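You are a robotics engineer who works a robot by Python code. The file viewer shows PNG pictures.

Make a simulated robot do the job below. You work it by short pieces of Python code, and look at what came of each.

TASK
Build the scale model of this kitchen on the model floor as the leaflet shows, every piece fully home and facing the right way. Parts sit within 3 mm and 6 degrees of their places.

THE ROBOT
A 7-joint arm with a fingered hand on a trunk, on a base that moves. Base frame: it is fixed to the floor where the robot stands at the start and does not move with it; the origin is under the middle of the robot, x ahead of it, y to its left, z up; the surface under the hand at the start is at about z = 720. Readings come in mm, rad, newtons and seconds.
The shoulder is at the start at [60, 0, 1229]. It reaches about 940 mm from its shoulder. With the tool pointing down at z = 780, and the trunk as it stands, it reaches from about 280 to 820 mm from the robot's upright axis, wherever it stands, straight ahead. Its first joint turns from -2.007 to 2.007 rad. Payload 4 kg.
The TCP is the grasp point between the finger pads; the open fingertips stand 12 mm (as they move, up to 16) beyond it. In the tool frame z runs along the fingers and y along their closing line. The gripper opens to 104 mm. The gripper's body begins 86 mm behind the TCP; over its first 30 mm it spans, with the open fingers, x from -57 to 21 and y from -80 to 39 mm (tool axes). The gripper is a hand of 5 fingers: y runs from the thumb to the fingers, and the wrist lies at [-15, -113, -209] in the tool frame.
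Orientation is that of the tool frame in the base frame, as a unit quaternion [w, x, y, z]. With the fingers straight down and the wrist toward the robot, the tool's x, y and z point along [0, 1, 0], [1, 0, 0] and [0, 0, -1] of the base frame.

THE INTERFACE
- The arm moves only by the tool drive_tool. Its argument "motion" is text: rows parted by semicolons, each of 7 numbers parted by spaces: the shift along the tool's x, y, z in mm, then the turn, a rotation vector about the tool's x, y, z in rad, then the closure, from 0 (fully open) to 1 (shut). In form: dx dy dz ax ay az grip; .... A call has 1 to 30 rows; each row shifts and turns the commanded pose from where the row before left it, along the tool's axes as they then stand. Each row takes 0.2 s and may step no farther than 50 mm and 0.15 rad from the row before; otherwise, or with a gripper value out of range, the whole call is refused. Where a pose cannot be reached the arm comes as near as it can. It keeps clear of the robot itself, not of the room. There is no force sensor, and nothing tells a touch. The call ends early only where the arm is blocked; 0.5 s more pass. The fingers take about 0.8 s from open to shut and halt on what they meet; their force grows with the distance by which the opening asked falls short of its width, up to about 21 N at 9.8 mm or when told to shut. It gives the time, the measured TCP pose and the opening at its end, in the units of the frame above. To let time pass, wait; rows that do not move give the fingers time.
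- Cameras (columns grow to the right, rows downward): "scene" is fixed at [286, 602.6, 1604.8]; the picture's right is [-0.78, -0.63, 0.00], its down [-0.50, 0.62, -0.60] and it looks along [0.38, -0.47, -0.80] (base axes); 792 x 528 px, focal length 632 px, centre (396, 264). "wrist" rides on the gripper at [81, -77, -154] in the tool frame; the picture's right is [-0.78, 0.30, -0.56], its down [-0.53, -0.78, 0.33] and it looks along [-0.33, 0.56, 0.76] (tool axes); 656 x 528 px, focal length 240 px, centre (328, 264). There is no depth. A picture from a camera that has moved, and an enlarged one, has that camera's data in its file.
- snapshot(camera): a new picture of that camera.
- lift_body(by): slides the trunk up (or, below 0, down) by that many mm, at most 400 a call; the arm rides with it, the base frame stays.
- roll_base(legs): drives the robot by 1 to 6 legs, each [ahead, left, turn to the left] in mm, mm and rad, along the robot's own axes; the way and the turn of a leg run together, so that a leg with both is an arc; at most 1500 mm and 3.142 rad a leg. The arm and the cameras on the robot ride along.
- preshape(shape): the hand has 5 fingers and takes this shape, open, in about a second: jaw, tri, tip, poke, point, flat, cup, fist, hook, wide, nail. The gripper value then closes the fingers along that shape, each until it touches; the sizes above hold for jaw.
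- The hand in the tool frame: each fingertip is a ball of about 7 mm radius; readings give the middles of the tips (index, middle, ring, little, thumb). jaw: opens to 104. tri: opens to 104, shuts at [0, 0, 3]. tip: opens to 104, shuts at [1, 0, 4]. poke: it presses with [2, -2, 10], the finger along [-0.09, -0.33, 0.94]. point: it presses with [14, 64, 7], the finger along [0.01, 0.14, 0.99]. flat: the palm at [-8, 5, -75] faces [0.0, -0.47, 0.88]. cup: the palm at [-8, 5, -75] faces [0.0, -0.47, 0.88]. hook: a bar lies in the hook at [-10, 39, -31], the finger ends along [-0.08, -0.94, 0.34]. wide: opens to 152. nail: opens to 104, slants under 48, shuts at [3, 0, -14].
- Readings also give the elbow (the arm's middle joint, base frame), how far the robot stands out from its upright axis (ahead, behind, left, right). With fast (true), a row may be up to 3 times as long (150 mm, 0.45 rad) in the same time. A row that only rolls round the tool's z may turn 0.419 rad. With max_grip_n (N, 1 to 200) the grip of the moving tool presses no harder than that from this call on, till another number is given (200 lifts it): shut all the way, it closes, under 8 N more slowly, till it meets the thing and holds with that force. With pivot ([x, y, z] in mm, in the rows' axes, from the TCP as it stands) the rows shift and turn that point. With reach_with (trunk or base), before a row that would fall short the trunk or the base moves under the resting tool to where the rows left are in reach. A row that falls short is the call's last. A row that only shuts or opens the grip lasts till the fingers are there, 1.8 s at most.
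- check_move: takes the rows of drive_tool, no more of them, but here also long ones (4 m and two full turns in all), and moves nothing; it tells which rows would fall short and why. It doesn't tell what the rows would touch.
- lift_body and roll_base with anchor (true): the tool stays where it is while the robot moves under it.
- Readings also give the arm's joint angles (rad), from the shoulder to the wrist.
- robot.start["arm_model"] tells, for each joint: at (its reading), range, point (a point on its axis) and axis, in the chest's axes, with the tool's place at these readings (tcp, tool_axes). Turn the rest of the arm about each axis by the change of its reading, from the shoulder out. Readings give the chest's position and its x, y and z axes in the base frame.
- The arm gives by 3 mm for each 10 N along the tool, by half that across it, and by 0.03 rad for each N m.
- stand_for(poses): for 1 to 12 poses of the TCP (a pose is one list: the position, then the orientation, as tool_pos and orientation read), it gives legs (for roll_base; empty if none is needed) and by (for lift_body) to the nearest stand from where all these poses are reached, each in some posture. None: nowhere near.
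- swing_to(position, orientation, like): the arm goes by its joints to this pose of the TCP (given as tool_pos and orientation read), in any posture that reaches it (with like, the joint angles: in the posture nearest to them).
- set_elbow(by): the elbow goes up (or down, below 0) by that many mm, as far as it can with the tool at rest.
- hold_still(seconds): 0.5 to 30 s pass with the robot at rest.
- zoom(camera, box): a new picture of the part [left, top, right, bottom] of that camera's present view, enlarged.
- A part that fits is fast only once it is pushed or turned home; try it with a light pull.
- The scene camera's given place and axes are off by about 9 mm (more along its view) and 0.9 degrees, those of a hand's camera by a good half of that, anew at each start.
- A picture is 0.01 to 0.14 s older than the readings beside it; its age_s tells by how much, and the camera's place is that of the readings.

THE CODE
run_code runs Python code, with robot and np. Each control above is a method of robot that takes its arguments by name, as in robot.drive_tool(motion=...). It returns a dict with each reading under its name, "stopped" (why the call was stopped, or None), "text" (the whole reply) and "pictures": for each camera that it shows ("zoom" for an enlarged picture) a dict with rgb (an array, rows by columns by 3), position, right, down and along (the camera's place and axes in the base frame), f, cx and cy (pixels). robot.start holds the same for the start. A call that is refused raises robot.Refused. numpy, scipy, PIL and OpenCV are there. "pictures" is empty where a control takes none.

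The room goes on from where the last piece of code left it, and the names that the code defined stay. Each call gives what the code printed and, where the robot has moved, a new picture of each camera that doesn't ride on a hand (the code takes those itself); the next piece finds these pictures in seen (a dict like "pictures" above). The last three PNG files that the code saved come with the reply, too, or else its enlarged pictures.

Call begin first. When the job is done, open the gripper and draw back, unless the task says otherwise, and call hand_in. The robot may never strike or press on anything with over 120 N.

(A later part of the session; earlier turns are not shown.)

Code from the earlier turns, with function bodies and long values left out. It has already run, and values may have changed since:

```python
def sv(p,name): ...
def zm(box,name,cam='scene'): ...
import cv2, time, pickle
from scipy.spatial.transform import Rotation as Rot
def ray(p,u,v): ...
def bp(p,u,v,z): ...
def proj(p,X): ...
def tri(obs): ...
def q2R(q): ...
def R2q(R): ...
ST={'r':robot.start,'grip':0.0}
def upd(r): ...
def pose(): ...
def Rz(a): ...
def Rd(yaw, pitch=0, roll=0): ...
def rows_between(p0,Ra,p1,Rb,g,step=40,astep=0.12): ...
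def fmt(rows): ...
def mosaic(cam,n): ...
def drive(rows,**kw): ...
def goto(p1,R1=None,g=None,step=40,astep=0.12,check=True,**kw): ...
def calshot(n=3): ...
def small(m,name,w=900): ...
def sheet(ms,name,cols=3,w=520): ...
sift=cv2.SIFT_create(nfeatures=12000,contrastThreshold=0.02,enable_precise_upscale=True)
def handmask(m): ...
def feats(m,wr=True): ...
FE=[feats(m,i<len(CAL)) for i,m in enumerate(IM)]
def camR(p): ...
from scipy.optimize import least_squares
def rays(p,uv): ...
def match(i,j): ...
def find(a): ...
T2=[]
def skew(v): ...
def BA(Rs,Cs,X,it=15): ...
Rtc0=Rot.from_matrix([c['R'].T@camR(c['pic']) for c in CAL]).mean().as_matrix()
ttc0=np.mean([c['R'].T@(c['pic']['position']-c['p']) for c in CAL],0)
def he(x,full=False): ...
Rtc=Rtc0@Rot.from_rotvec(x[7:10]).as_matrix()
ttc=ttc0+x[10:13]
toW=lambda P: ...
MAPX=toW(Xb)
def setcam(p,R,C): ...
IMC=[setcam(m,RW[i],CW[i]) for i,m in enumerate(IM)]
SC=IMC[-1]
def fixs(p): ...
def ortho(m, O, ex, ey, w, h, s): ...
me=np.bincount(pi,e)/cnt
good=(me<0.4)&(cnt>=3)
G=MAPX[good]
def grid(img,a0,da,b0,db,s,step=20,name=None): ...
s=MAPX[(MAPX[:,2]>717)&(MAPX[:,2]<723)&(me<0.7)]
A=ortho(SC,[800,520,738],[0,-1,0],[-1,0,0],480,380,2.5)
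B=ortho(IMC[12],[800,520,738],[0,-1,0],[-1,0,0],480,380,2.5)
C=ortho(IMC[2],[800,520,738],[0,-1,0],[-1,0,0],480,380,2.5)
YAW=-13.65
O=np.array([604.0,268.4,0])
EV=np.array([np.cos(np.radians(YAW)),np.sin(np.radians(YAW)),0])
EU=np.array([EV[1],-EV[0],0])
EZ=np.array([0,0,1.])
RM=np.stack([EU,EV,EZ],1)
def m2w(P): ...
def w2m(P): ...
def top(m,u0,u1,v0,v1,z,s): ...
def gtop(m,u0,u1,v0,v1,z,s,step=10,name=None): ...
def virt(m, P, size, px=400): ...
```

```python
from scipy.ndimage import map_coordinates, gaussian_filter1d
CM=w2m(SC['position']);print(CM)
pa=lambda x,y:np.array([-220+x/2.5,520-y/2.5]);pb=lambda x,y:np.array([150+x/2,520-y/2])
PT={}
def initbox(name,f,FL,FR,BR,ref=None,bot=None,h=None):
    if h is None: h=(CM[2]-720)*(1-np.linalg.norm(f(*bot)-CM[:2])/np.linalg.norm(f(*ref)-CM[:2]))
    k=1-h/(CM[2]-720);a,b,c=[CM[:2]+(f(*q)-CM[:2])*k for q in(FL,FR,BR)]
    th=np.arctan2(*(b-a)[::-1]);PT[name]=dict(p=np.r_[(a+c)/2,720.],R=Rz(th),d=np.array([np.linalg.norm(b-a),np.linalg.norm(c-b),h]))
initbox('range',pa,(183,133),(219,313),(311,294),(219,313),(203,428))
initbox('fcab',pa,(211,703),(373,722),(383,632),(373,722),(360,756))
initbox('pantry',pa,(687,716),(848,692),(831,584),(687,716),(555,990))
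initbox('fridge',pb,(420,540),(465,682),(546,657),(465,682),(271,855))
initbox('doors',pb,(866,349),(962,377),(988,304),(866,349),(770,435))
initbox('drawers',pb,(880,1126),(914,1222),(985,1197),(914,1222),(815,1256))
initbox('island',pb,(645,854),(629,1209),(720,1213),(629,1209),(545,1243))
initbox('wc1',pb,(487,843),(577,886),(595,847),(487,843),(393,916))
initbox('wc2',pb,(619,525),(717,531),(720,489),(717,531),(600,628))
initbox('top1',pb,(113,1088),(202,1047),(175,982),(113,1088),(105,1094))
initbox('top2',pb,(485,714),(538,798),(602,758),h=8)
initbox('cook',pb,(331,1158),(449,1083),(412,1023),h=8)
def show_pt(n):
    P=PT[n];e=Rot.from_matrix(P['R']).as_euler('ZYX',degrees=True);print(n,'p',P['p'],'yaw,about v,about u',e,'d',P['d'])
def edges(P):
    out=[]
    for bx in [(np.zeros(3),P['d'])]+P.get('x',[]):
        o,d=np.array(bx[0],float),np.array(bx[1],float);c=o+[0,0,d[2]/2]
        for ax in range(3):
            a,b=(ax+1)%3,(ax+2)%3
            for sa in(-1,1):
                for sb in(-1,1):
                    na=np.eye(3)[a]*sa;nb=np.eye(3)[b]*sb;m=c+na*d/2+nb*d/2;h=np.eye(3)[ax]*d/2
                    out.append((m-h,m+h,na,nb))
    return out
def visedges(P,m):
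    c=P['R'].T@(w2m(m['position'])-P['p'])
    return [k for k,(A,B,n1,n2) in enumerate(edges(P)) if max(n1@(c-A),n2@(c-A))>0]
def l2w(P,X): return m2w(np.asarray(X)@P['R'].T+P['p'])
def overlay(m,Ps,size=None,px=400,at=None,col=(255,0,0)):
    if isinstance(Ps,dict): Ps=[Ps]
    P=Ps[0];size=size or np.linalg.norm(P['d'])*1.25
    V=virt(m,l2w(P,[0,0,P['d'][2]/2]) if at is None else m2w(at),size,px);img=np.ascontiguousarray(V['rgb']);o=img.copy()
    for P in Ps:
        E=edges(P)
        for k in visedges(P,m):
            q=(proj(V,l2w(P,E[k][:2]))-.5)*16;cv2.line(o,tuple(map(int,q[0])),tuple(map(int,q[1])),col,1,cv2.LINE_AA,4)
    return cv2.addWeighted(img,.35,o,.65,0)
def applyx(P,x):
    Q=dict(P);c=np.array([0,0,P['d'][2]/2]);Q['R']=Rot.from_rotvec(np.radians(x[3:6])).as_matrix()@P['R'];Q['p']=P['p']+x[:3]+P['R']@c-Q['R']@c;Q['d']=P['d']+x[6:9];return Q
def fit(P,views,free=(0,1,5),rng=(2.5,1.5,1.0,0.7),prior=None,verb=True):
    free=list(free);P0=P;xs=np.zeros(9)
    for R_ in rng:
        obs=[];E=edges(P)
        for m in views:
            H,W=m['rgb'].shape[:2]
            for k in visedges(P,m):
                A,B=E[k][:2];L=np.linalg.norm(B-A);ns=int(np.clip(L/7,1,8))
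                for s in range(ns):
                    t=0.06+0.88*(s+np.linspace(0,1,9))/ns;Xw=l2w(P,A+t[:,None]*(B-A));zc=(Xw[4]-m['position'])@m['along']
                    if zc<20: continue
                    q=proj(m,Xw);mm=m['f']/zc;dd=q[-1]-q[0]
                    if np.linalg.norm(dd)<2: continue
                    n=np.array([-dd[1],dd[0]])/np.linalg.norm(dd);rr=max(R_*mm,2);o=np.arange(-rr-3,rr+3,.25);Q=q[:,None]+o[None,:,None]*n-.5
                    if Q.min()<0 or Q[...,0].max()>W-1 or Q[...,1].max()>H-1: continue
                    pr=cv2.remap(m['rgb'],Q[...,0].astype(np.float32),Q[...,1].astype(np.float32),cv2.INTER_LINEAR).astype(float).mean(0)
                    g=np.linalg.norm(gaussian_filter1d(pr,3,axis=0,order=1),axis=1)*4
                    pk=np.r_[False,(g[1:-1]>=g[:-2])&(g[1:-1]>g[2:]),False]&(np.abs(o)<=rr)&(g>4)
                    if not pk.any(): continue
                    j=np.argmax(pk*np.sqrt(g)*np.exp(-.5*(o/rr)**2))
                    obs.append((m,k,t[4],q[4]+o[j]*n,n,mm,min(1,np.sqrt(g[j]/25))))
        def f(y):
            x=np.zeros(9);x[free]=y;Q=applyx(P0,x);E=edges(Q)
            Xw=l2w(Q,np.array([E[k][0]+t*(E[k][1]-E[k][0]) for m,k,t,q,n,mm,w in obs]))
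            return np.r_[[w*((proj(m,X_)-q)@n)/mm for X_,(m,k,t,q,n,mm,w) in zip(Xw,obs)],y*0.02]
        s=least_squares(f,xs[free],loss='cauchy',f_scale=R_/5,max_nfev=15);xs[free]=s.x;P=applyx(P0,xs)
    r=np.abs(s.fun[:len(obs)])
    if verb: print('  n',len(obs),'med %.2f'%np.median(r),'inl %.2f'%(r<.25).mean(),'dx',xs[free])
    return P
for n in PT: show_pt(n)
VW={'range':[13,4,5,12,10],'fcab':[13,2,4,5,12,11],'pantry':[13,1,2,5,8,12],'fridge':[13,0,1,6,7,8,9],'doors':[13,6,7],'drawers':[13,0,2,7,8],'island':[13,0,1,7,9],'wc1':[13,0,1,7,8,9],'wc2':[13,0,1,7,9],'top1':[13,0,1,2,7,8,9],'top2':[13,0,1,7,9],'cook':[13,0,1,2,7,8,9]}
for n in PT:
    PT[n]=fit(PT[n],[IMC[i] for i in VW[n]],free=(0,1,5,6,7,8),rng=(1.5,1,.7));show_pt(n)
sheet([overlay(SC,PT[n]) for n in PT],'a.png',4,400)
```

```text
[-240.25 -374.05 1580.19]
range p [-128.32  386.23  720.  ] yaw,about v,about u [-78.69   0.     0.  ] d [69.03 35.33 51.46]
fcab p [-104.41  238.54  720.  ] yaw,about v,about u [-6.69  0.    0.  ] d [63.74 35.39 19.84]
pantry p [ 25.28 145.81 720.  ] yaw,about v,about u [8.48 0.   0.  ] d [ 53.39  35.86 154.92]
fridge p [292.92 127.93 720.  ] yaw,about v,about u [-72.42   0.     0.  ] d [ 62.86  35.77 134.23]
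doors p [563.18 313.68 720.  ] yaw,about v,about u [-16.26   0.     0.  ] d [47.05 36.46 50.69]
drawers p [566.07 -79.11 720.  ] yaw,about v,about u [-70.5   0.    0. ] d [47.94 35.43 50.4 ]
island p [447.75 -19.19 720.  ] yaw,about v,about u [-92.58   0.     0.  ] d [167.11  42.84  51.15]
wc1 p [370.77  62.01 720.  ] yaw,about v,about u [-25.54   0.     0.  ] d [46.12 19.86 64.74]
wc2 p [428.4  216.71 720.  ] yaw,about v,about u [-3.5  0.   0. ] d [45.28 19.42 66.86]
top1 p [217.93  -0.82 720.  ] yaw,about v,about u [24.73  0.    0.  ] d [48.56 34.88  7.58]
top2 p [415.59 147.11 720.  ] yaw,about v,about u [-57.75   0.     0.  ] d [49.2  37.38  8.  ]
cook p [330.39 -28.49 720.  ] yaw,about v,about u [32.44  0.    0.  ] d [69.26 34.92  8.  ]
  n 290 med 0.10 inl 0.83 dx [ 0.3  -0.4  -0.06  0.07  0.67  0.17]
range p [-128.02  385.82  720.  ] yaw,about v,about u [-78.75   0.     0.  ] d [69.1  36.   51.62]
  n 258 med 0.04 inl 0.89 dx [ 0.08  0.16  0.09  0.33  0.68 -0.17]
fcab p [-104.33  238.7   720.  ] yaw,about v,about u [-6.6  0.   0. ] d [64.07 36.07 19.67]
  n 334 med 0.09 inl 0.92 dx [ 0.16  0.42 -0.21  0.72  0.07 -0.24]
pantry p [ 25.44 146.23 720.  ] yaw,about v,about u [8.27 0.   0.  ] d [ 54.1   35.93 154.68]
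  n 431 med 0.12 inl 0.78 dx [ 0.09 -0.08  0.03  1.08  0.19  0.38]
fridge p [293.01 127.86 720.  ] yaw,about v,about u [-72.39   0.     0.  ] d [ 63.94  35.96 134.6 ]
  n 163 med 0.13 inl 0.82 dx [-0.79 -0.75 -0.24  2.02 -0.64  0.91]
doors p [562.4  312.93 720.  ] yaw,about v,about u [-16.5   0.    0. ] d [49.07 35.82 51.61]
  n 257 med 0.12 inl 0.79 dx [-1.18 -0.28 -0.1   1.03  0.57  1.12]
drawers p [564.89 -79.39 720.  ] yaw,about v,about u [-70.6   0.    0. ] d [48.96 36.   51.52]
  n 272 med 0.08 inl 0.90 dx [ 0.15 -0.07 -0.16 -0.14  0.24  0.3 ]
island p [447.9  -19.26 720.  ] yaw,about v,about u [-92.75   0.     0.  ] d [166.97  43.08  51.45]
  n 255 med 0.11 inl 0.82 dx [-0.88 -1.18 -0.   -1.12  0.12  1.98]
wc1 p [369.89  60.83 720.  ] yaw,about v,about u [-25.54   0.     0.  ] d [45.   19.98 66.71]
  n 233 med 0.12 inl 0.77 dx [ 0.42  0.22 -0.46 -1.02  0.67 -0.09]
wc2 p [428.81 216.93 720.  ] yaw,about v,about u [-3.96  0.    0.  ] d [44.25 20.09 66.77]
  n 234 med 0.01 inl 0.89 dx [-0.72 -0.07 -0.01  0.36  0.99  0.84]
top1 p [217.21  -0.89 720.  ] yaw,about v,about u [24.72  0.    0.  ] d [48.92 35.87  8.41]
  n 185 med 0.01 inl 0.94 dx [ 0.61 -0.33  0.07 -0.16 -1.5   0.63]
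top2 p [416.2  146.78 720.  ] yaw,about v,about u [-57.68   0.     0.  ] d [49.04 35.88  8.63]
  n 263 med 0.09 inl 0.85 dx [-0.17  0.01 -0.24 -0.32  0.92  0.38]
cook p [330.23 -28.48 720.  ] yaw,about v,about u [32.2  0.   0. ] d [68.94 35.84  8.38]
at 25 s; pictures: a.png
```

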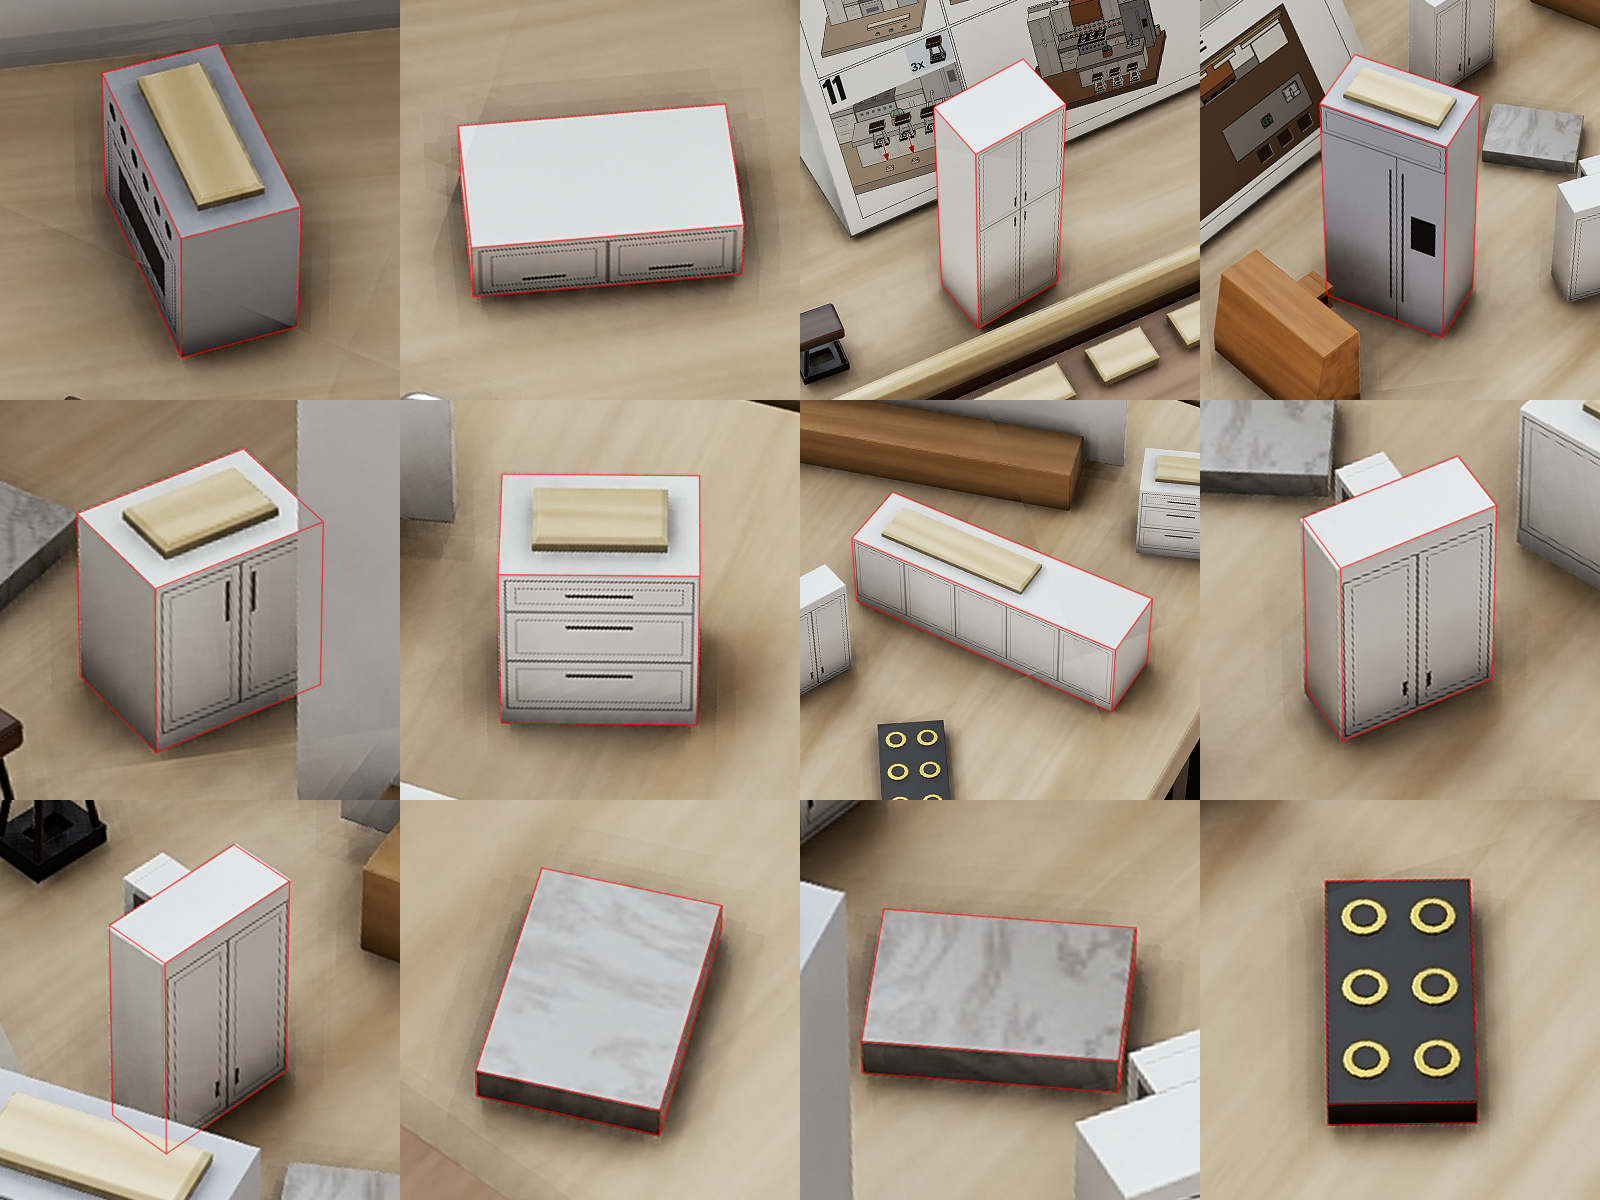

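```python
for n,d in dict(range=(69,36,51.5),fcab=(64,36,19.8),pantry=(54,36,154.7),fridge=(64,36,134.6),doors=(49,36,51.5),drawers=(49,36,51.5),island=(167,43,51.5),wc1=(45,20,66.7),wc2=(45,20,66.7),top1=(49,36,8.4),top2=(49,36,8.4),cook=(69,36,8.4)).items():
    PT[n]['d']=np.array(d,float);PT[n]=fit(PT[n],[IMC[i] for i in VW[n]],rng=(1,.7),verb=False);show_pt(n)
def Rm(yaw=0,pitch=0,roll=0): return Rd(YAW+yaw,pitch,roll)
print(goto([480,120,960],Rm()))
r=upd(robot.set_elbow(by=200));print(r['elbow'],r['joint angles'])
print('leafTR',w2m(tri([(SC,407*4,23*4),(IMC[0],400*4,72*4)])[0]))
print('leafTL',w2m(tri([(SC,182*4,125*4),(IMC[3],648*1968/900,171*1968/900)])[0]))
# sill: side elevations through two planes
for sh in('tri','tip','nail','jaw'):
    r=upd(robot.preshape(shape=sh));print(sh)
    for g in(0,.3,.5,.65,.8,1):
        r=drive([[0,0,0,0,0,0,g]]);print(g,r['gripper_width'],r['fingertips'])
        if g==.65: exec("H_%s=(robot.snapshot(camera='wrist')['pictures']['wrist'],robot.zoom(camera='scene',box=[400,150,640,310])['pictures']['zoom'])"%sh)
    drive([[0,0,0,0,0,0,0]])
sheet([H_tri[1],H_tip[1],H_nail[1],H_jaw[1]],'a.png',2,700);sheet([H_tri[0],H_tip[0],H_nail[0],H_jaw[0]],'b.png',2,656)
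```

```text
range p [-128.03  385.93  720.  ] yaw,about v,about u [-78.76   0.     0.  ] d [69.  36.  51.5]
fcab p [-104.3  238.6  720. ] yaw,about v,about u [-6.61  0.    0.  ] d [64.  36.  19.8]
pantry p [ 25.45 146.23 720.  ] yaw,about v,about u [8.27 0.   0.  ] d [ 54.   36.  154.7]
fridge p [293.01 127.86 720.  ] yaw,about v,about u [-72.37   0.     0.  ] d [ 64.   36.  134.6]
doors p [562.49 313.02 720.  ] yaw,about v,about u [-16.6   0.    0. ] d [49.  36.  51.5]
drawers p [564.92 -79.38 720.  ] yaw,about v,about u [-70.65   0.     0.  ] d [49.  36.  51.5]
island p [447.88 -19.25 720.  ] yaw,about v,about u [-92.73   0.     0.  ] d [167.   43.   51.5]
wc1 p [369.88  60.85 720.  ] yaw,about v,about u [-25.52   0.     0.  ] d [45.  20.  66.7]
wc2 p [428.54 216.88 720.  ] yaw,about v,about u [-3.31  0.    0.  ] d [45.  20.  66.7]
top1 p [217.21  -0.88 720.  ] yaw,about v,about u [24.73  0.    0.  ] d [49.  36.   8.4]
top2 p [416.27 146.89 720.  ] yaw,about v,about u [-57.65   0.     0.  ] d [49.  36.   8.4]
cook p [330.23 -28.49 720.  ] yaw,about v,about u [32.18  0.    0.  ] d [69.  36.   8.4]
[-1.4  -0.1  -0.4  -0.02 -0.16  0.  ]
[338.9, -149.8, 1378.4] [0.492, 1.134, 1.072, 2.145, 1.011, -1.159, -1.045]
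leafTR [378.93 373.79 981.83]
leafTL [-40.36 361.28 984.11]
tri
0 102.2 [[7.4, 57.8, 3.1], [-9.1, 58.9, 3.6], [-25.5, -6.9, -55.4], [-35.5, -7.7, -62.4], [-0.9, -59.8, 2.6]]
0.3 72.7 [[7.7, 42.3, 4.9], [-9.3, 44.3, 3.7], [-24.6, -7.0, -55.8], [-37.5, -8.2, -60.4], [-0.7, -44.6, 2.5]]
0.5 51.7 [[7.5, 32.6, 3.8], [-9.5, 33.2, 3.8], [-24.9, -7.2, -54.9], [-35.8, -7.3, -61.4], [-0.2, -32.8, 2.8]]
0.65 36.5 [[7.8, 24.6, 4.1], [-9.5, 25.4, 4.3], [-24.9, -7.2, -54.9], [-36.3, -7.6, -60.9], [-0.2, -26.0, 3.2]]
0.8 19.1 [[7.5, 16.9, 3.2], [-9.2, 17.5, 3.1], [-24.9, -7.2, -54.9], [-37.2, -7.6, -62.7], [0.3, -17.4, 3.2]]
1 0.2 [[7.7, 2.3, 3.8], [-8.8, 2.3, 2.9], [-24.3, -7.2, -57.7], [-37.1, -8.4, -64.1], [-0.1, -3.2, 1.8]]
tip
0 104.1 [[-0.1, 57.8, 1.9], [-8.5, -4.7, -47.0], [-24.0, -7.1, -55.4], [-36.5, -7.7, -61.8], [-0.1, -59.9, 1.9]]
0.3 75.3 [[-0.4, 42.9, 3.5], [-8.5, -4.7, -47.0], [-24.0, -7.1, -55.4], [-36.5, -7.7, -61.8], [-0.1, -43.5, 2.5]]
0.5 50.0 [[0.1, 32.2, 3.6], [-8.5, -4.7, -47.0], [-24.9, -6.3, -55.1], [-35.6, -7.4, -60.5], [-1.1, -33.9, 2.0]]
0.65 34.6 [[-0.4, 25.0, 3.2], [-8.5, -4.7, -47.0], [-24.9, -6.3, -55.1], [-37.2, -8.4, -62.2], [-0.9, -24.9, 2.7]]
0.8 20.0 [[-0.1, 17.8, 3.5], [-8.5, -4.7, -47.0], [-24.9, -6.3, -55.1], [-37.2, -8.4, -62.2], [0.2, -17.2, 3.1]]
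1 0.0 [[3.3, 2.6, 4.6], [-9.1, -3.5, -49.5], [-24.7, -7.6, -57.5], [-36.1, -8.1, -63.9], [-1.7, -5.4, 2.0]]
nail
0 96.3 [[0.1, 57.0, 3.4], [-9.3, -3.3, -47.5], [-24.9, -7.2, -54.6], [-35.8, -8.0, -61.8], [0.7, -60.2, 1.0]]
0.3 72.8 [[0.0, 42.9, 3.9], [-9.3, -3.3, -47.5], [-24.9, -7.2, -54.6], [-35.8, -8.0, -61.8], [-0.2, -44.2, 2.9]]
0.5 52.4 [[0.1, 31.8, -10.7], [-9.3, -3.3, -47.5], [-25.1, -6.8, -55.9], [-35.8, -8.0, -61.8], [0.1, -33.5, -12.4]]
0.65 38.6 [[1.5, 25.3, -13.7], [-9.3, -3.3, -47.5], [-24.3, -7.1, -55.6], [-35.8, -8.0, -61.8], [0.9, -27.5, -15.0]]
0.8 20.2 [[2.3, 17.6, -13.3], [-9.3, -3.3, -47.5], [-25.2, -7.2, -55.7], [-35.8, -8.0, -61.8], [1.4, -18.7, -14.6]]
1 0.2 [[3.7, 4.1, -13.2], [-9.3, -3.3, -47.5], [-25.2, -7.2, -55.7], [-35.8, -8.0, -61.8], [2.2, -7.4, -15.4]]
jaw
0 94.9 [[5.7, 57.6, 2.1], [-10.6, 58.7, 3.8], [-28.8, 60.4, 0.9], [-43.3, 56.7, -18.3], [0.0, -59.7, 1.2]]
0.3 76.1 [[6.8, 43.0, 3.7], [-11.1, 42.9, 4.2], [-28.2, 44.6, 1.0], [-43.1, 46.1, -14.3], [-1.6, -44.9, 2.8]]
0.5 51.9 [[5.5, 33.2, 3.8], [-11.8, 33.2, 2.8], [-27.4, 34.1, 1.2], [-43.1, 34.8, -11.7], [0.0, -33.7, 3.1]]
0.65 35.0 [[6.6, 25.1, 4.3], [-10.6, 26.0, 3.9], [-28.3, 26.4, 0.9], [-42.6, 28.3, -11.8], [0.7, -24.4, 3.3]]
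0.8 21.5 [[5.7, 15.2, 4.9], [-11.2, 17.8, 2.9], [-28.2, 17.4, 0.4], [-42.2, 19.6, -12.3], [-0.2, -15.1, 2.0]]
1 0.0 [[8.6, 2.4, 4.1], [-10.8, 1.3, 3.2], [-28.3, 4.6, 0.6], [-43.1, 5.4, -12.7], [-0.2, -1.0, 0.3]]
at 80 s; pictures: scene, a.png, b.png
```

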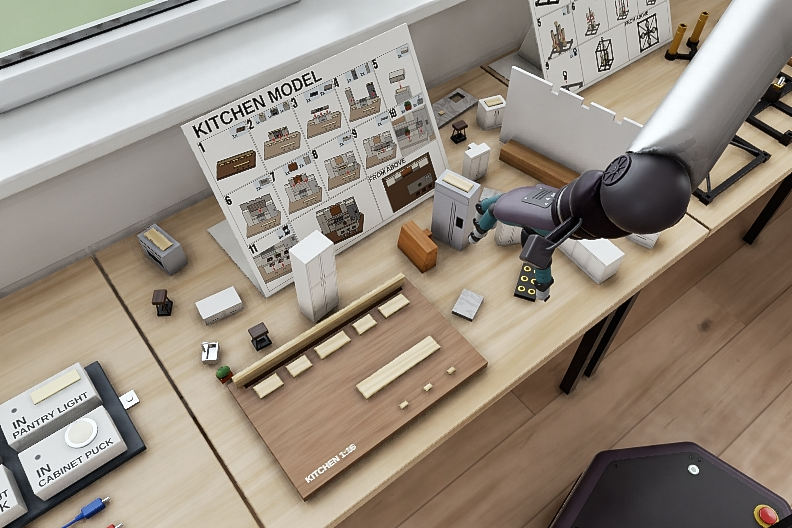

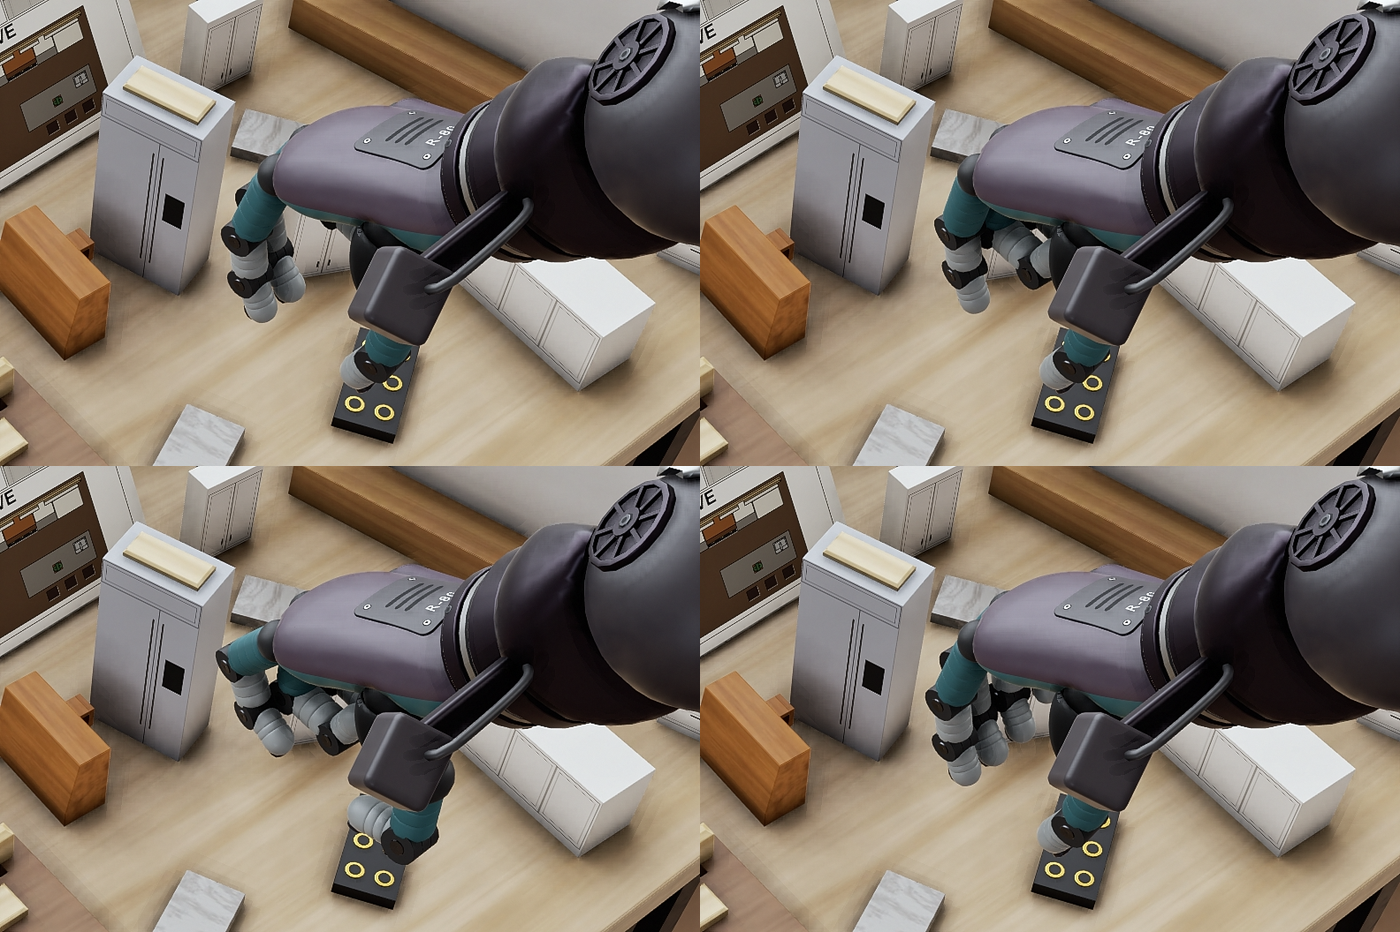

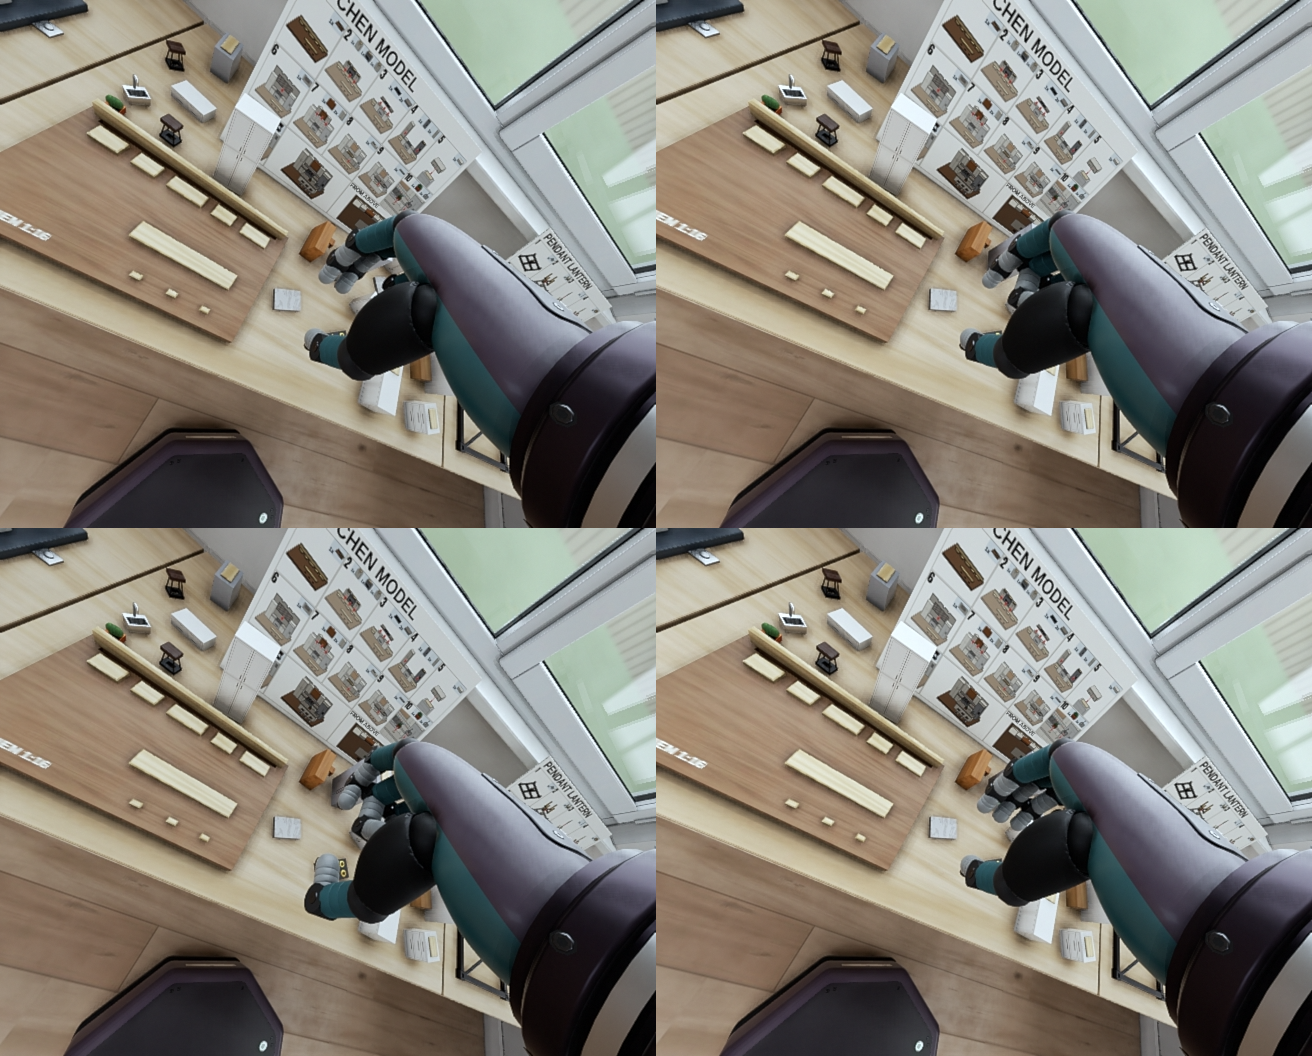

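```python
from scipy.spatial import cKDTree
Gm=w2m(MAPX);lf=good&(Gm[:,0]>-45)&(Gm[:,0]<385)&(Gm[:,1]>212)&(Gm[:,1]<380)&(Gm[:,2]>725)
A=np.c_[Gm[lf][:,[0,2]],np.ones(lf.sum())];LP=least_squares(lambda c:A@c-Gm[lf][:,1],[0,.57,-200],loss='cauchy',f_scale=.3).x;print('leaflet plane v=',LP*[100,1,1],lf.sum())
onleaf=(np.abs(np.c_[Gm[:,[0,2]],np.ones(len(Gm))]@LP-Gm[:,1])<1)&(Gm[:,0]>-45)&(Gm[:,0]<385)
onfloor=(np.abs(Gm[:,0])<166)&(np.abs(Gm[:,1])<103)&(Gm[:,2]<760)
other=(Gm[:,0]<-230)|(Gm[:,0]>700)
stat=(me<0.5)&(onleaf|onfloor|other);print(onleaf.sum(),onfloor.sum(),other.sum(),stat.sum())
SX=MAPX[stat];SD=[np.array([FE[i][1][k] for i,k in T2[n]]) for n in np.where(stat)[0]]
def readpose(m):
    p,R=pose();Rt2=camR(m)@Rtc0.T;pt2=m['position']-Rt2@ttc0
    Rt=Rot.from_matrix([R,Rt2]).mean([1,2]).as_matrix();return (p+2*pt2)/3,Rt
def localize(m,verb=True):
    pt,Rt=readpose(m);n=m['f']/240
    g=cv2.cvtColor(m['rgb'],cv2.COLOR_RGB2GRAY);k,d=sift.detectAndCompute(g,None);d=np.sqrt(d/(d.sum(1,keepdims=True)+1e-9));k=np.array([x.pt for x in k])+.5
    def cam(x): R=Rot.from_rotvec(np.radians(x[3:])).as_matrix()@Rt;return setcam(m,R@Rtc,pt+x[:3]+R@ttc),pt+x[:3],R
    q=proj(cam(np.zeros(6))[0],SX);T=cKDTree(k);I=[];J=[]
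    for i,l in enumerate(T.query_ball_point(q,7*n)):
        if l:
            s=(SD[i]@d[l].T).max(0);j=s.argmax()
            if s[j]>.88: I.append(i);J.append(l[j])
    x=np.zeros(6);e=np.zeros(0)
    if len(I)>=10:
        for s in(4,1.5,.6,.4):
            for it in range(3):
                e=np.linalg.norm(proj(cam(x)[0],SX[I])-k[J],axis=1);w=1/np.sqrt(1+(e/s)**2)/s
                o=least_squares(lambda x:np.r_[((proj(cam(x)[0],SX[I])-k[J])*w[:,None]).ravel(),x/[.7,.7,.7,.08,.08,.08]],x,max_nfev=3);x=o.x
    if verb: print('  loc n',len(I),'inl',int((e<.8).sum()),'corr',x)
    c,p,R=cam(x);c['tp']=w2m(p);c['tR']=RM.T@R;return c
def wshot(n=3,verb=True): return localize(mosaic('wrist',n),verb)
def sshot(P,size=200):
    q=proj(SC,m2w(P))/4;D=(m2w(P)-SC['position'])@SC['along'];h=max(44,size/2*632/D);w=h*1.5
    l=float(np.clip(q[0]-w,0,792-2*w));t=float(np.clip(q[1]-h,0,528-2*h))
    return fixs(robot.zoom(camera='scene',box=[l,t,l+2*w,t+2*h])['pictures']['zoom'])
t=time.time();w=wshot();print(time.time()-t,w['tp'],w2m(pose()[0]))
AM=robot.start['arm_model'];AQ=np.array(AM['at']);AP=np.array(AM['point']);AA=np.array(AM['axis']);AA/=np.linalg.norm(AA,axis=1,keepdims=True);ARG=np.array(AM['range'])
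def fk(q):
    R=np.eye(3);t=np.zeros(3);pts=[]
    for i in range(7):
        pts.append(R@AP[i]+t);Ri=Rot.from_rotvec(AA[i]*(q[i]-AQ[i])).as_matrix();t=t+R@(AP[i]-Ri@AP[i]);R=R@Ri
    return R@np.array(AM['tcp'])+t,R@np.array(AM['tool_axes']).T,np.array(pts)
print(fk(ST['r']['joint angles'])[0]+ST['r']['chest position'],ST['r']['tool_pos'])
# sill
sheet([grid(ortho(m,m2w([-300,620,z]),EU,-EV,400,250,1.3),-300,1,620,-1,1.3,50) for z in(860,900,940) for m in(SC,IMC[4],IMC[10])],'a.png',3,520)
```

```text
leaflet plane v= [   3.48    0.58 -208.1 ] 1321
1846 230 27 1634
  loc n 703 inl 542 corr [ 0.76 -0.27 -0.21 -0.02 -0.02  0.07]
15.04137372970581 [174.38 -87.02 959.06] [173.5  -87.73 958.5 ]
[479.03 120.11 958.92] [477.8, 120.5, 958.5]
at 86 s; pictures: a.png
```

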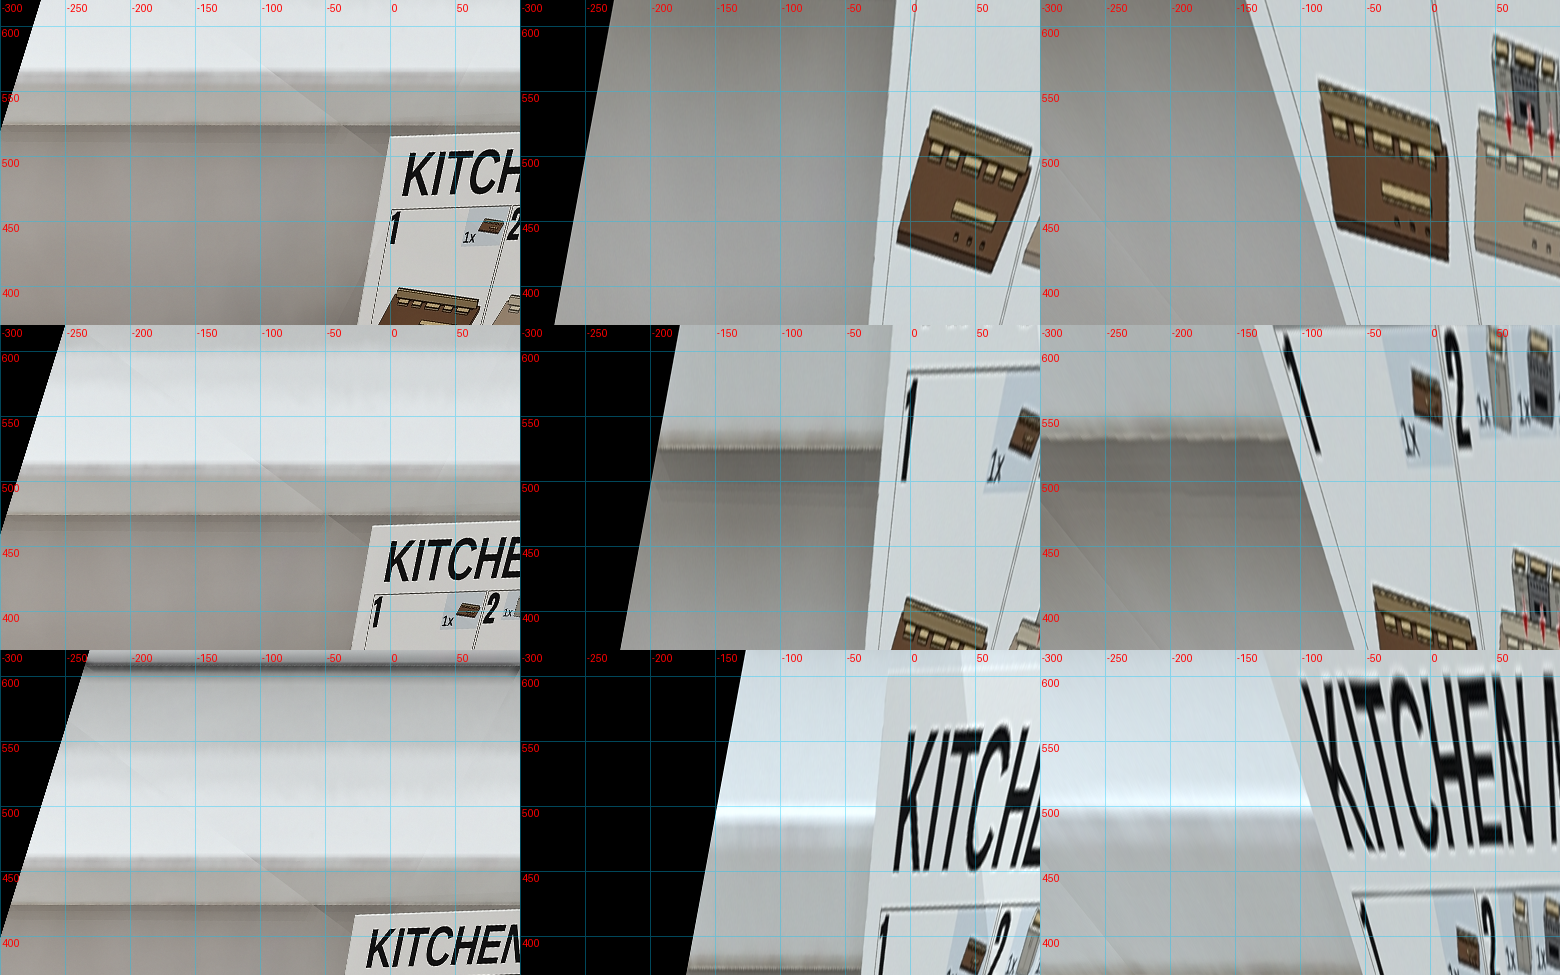

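```python
def base():
    x,y,h=ST['r']['robot x, y, heading'];b=w2m([x,y,0]);return b[0],b[1],np.degrees(h)-YAW
def base_to(u,v,hd=0,**kw):
    x,y,h=ST['r']['robot x, y, heading'];d=Rz(-h)@(m2w([u,v,0])-[x,y,0]);dh=np.radians(hd+YAW)-h
    legs=[]
    if np.hypot(d[0],d[1])>8: legs.append([float(d[0]),float(d[1]),0.])
    if abs(dh)>.02: legs.append([0.,0.,float(dh)])
    if legs:
        r=upd(robot.roll_base(legs=legs,**kw))
        if r['stopped']: print('STOPPED',r['stopped'])
    print('base',np.round(base(),1))
def gom(P,R=None,g=None,**kw):
    e=goto(m2w(P),R,g,**kw)
    if e is None: raise RuntimeError('unreachable')
    return np.r_[e[:3]@RM,e[3:]@RM]
def rel(d,rv=(0,0,0),g=None,step=20,**kw):
    # shift d and turn rv (deg), both in model axes
    p,R=pose();return drive(rows_between(p,R,p+RM@np.array(d,float),Rot.from_rotvec(RM@np.radians(rv)).as_matrix()@R,ST['grip'] if g is None else g,step),**kw)
def tp(): return w2m(pose()[0])
upd(robot.preshape(shape='tri'))
gom([200,-140,1000],Rm())
base_to(260,-450,0)
print(gom([50,-20,900],Rm()),ST['r']['joint angles'],ST['r']['elbow'])
w=wshot();print(w['tp'],tp())
for d in([0,0,0],[1,0,0],[1,0,0],[-1,0,0],[0,1,0],[0,-1,0],[0,0,-1],[0,0,-10]):
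    rel(d);w2=wshot(verb=False);print(d,w2['tp']-w['tp'],np.degrees(Rot.from_matrix(w2['tR']@w['tR'].T).as_rotvec()),tp()-w2['tp']);w=w2
```

```text
base [ 253.2 -447.7   -0.3]
[ 1.34 -2.01 -1.3   0.18 -0.14 -0.16] [0.22, 1.312, 0.962, 2.136, 0.808, -1.223, -0.948] [470.7, -42.3, 1320.7]
  loc n 716 inl 535 corr [ 0.41  1.15  0.3   0.04  0.01 -0.03]
[ 49.87 -22.72 899.18] [ 51.34 -22.01 898.7 ]
[0, 0, 0] [ 1.01  0.78 -0.11] [-0.01  0.01  0.01] [ 0.15  0.37 -1.67]
[1, 0, 0] [-0.05 -0.01 -0.04] [-0.   -0.02 -0.01] [-0.29  0.68 -1.13]
[1, 0, 0] [0.94 0.14 0.6 ] [0.01 0.02 0.01] [-0.29 -0.36  0.87]
[-1, 0, 0] [-0.59 -0.43  0.26] [-0.   -0.01 -0.01] [0.09 0.12 1.11]
[0, 1, 0] [-0.08  1.57 -0.27] [-0.02  0.01  0.  ] [ 0.3  -0.7  -1.01]
[0, -1, 0] [ 0.22 -1.08  0.21] [ 0.01 -0.01 -0.  ] [ 0.15  0.51 -0.32]
[0, 0, -1] [-0.02  0.35 -0.75] [-0.   -0.01 -0.01] [ 1.23  0.41 -0.07]
[0, 0, -10] [  0.04  -0.68 -10.8 ] [-0.  0.  0.] [ 0.26 -0.16  0.43]
at 158 s; pictures: scene, 330_zoom.png, 331_zoom.png, 332_zoom.png
```

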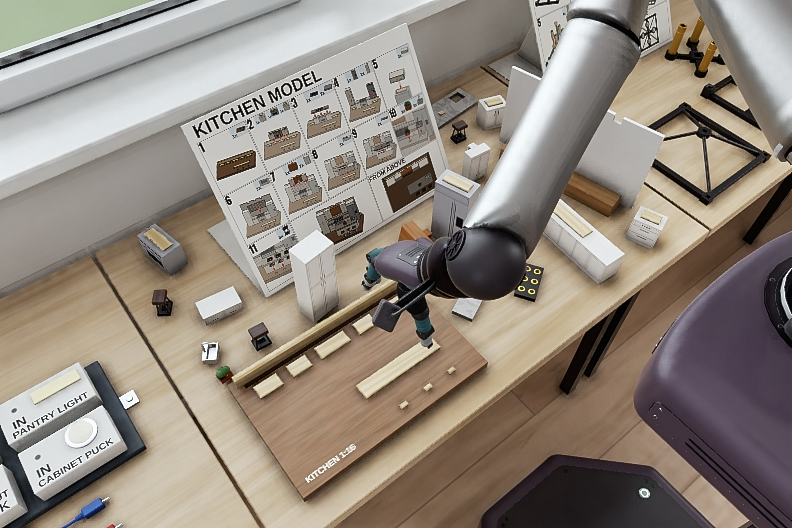

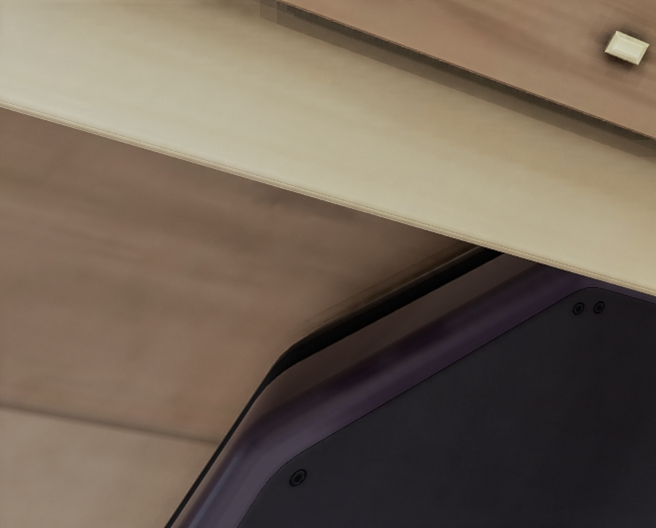

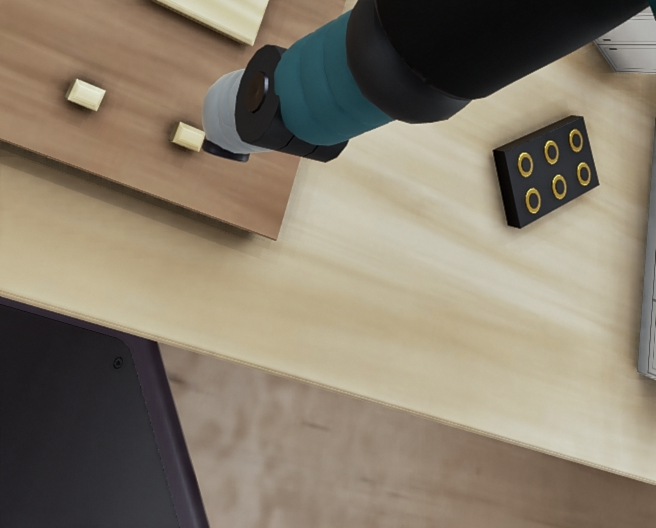

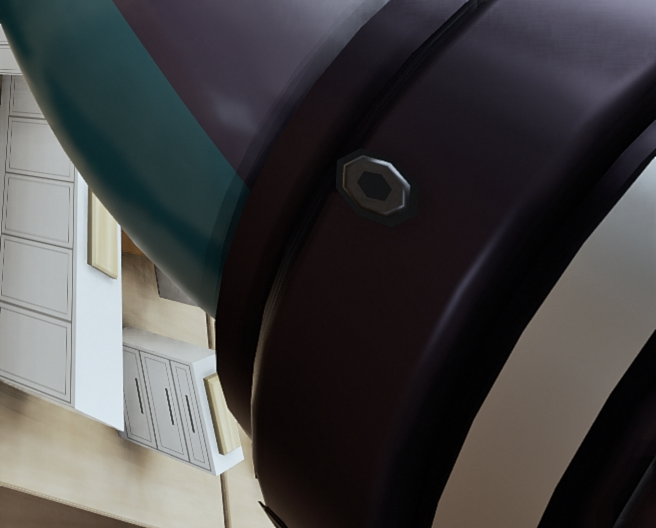

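```python
CMD={'p':w['tp'].copy(),'R':w['tR'].copy()}   # estimate of the resting tool pose, model frame
def RT(yaw=0,pitch=0,roll=0): return RM.T@Rm(yaw,pitch,roll)
def sync():
    p,R=pose();CMD['p']=w2m(p);CMD['R']=RM.T@R
def blend(p,R,k):
    CMD['p']=CMD['p']+k*(p-CMD['p']);CMD['R']=Rot.from_rotvec(k*Rot.from_matrix(R@CMD['R'].T).as_rotvec()).as_matrix()@CMD['R']
def mv(p,R=None,g=None,step=30,astep=.12,check=True,**kw):
    p=np.array(p,float);R=CMD['R'] if R is None else R;g=ST['grip'] if g is None else g
    rows=rows_between(CMD['p'],CMD['R'],p,R,g,step,astep);L=np.linalg.norm(p-CMD['p'])+200*Rot.from_matrix(R.T@CMD['R']).magnitude()
    if check and L>15:
        t=robot.check_move(motion=fmt(rows[:30]))['text']
        if not t.startswith('every row'): raise RuntimeError(t)
    r=drive(rows,**kw);CMD['p']=p;CMD['R']=R
    if r['stopped']: sync();raise RuntimeError('stopped '+r['text'])
    if L>60: blend(tp(),RM.T@pose()[1],.7)
    if np.linalg.norm(tp()-CMD['p'])>4: print('  lag',tp()-CMD['p'])
    return r
def dm(d,**kw): return mv(CMD['p']+np.array(d,float),**kw)
def look(k=.7,n=3,verb=False):
    w=wshot(n,verb);blend(w['tp'],w['tR'],k);return w
def grip(g,**kw):
    r=drive([[0,0,0,0,0,0,g]],**kw);print('  width',r['gripper_width'],[r['fingertips'][i] for i in(0,1,4)]);return r
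def gw(wd): return float(np.clip(1-wd/104,0,1))
def shape(s): upd(robot.preshape(shape=s));ST['grip']=0.
def yawof(P): return np.degrees(np.arctan2(P['R'][1,0],P['R'][0,0]))
def gpose(P,h,dyaw=0,pitch=0,roll=0,off=(0,0),tip=(-.4,0,3.5)):
    R=RT(yawof(P)+dyaw,pitch,roll);return P['p']+P['R']@[off[0],off[1],h]-R@np.array(tip),R
def info(): r=ST['r'];print('tp',tp(),'q',r['joint angles'],'elbow',w2m(r['elbow']),'chest z',r['chest position'][2],'w',r['gripper_width'])
def views(P,ms,name='a.png',size=None,px=450,extra=[],at=None): sheet([overlay(m,[P]+extra,size,px,at) for m in ms],name,len(ms),px)
gp,gR=gpose(PT['drawers'],42)
mv([60,-60,960]);mv([350,-100,960],RT(-35));mv(gp+[0,-10,190],gR,g=gw(58));info()
mv(gp+[0,-4,60]);w=look(verb=True);print(w['tp']-gp)
s=sshot(gp,300);sv(s,'a.png');small(w,'b.png')
```

```text
tp [565.02 -90.52 956.5 ] q [1.391, 0.895, 0.798, 2.169, 1.018, -0.859, -0.908] elbow [ 524.72 -340.28 1448.3 ] chest z 1228.2 w 58.0
  loc n 0 inl 0 corr [0. 0. 0. 0. 0. 0.]
[ 0.59 -3.16 61.13]
at 170 s; pictures: scene, a.png, b.png
```

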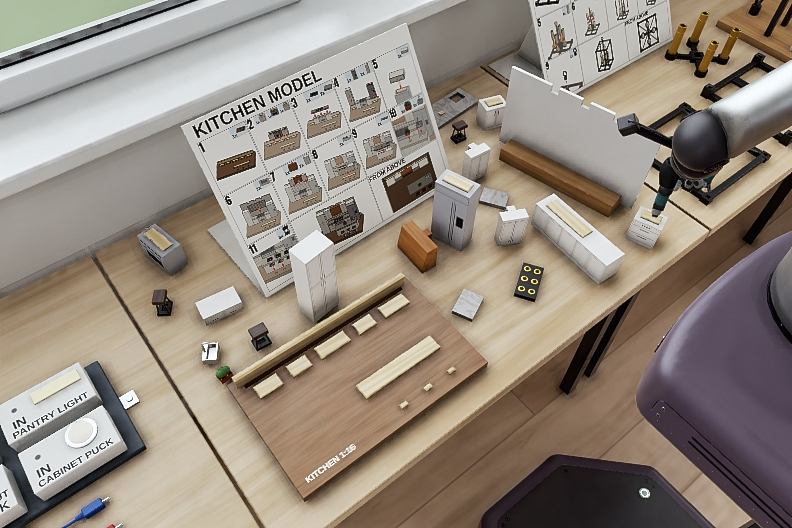

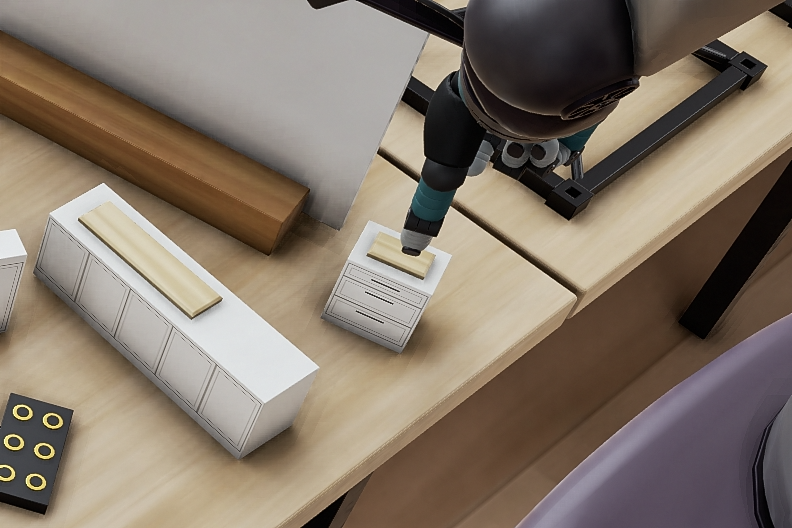

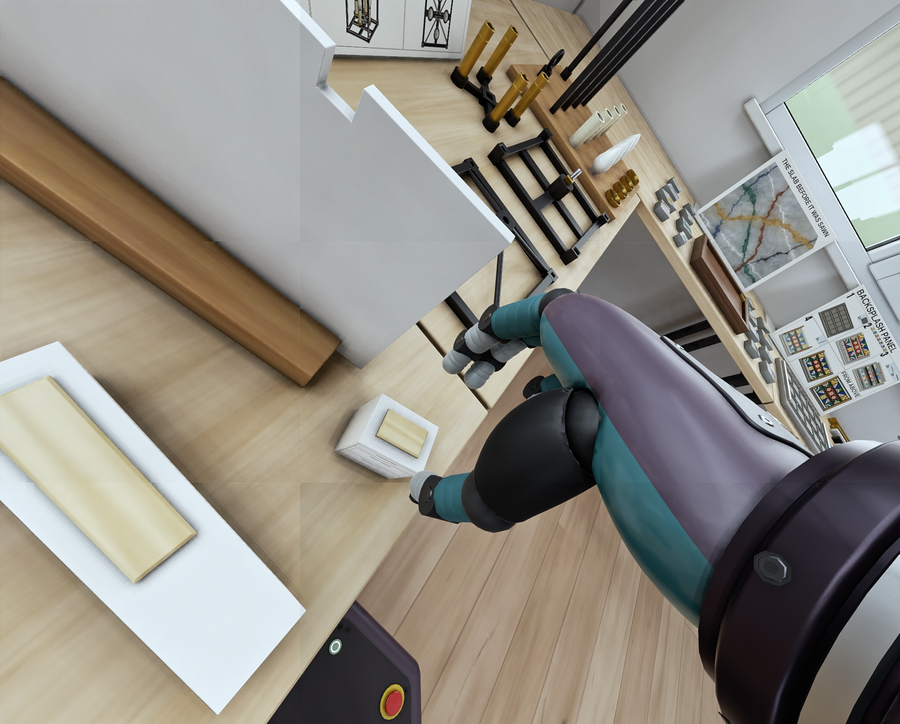

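```python
def byp(P,w,k=.7):
    Q=fit(P,[w],free=(0,1,2),rng=(2.5,1.5,.8));d=P['p']-Q['p'];blend(w['tp']+d,w['tR'],k);return Q
mv(gp+[0,0,25]);mv(gp+[0,0,3],gR,step=15)
w=wshot();Q=byp(PT['drawers'],w);print(CMD['p']-gp)
mv(gp,gR)
grip(1,max_grip_n=15)
w=wshot();s=sshot(gp,150)
Q=fit(PT['drawers'],[s],free=(0,1,5));Q2=fit(Q,[w],free=range(6))
sheet([overlay(s,Q,130,500),overlay(w,Q2,130,500)],'a.png',2,500)
```

```text
loc n 0 inl 0 corr [0. 0. 0. 0. 0. 0.]
  n 53 med 0.06 inl 0.85 dx [-0.56 -1.06 -0.18]
[-0.35  1.1   2.84]
  width 31.7 [[10.0, 21.1, 4.4], [-8.4, 21.5, 3.7], [-0.3, -24.4, 3.1]]
  loc n 0 inl 0 corr [0. 0. 0. 0. 0. 0.]
  n 40 med 0.07 inl 0.90 dx [ 0.1   0.32 -0.4 ]
  n 43 med 0.08 inl 0.81 dx [-0.21 -1.02  0.9   0.63  0.72  1.88]
at 175 s; pictures: scene, a.png
```

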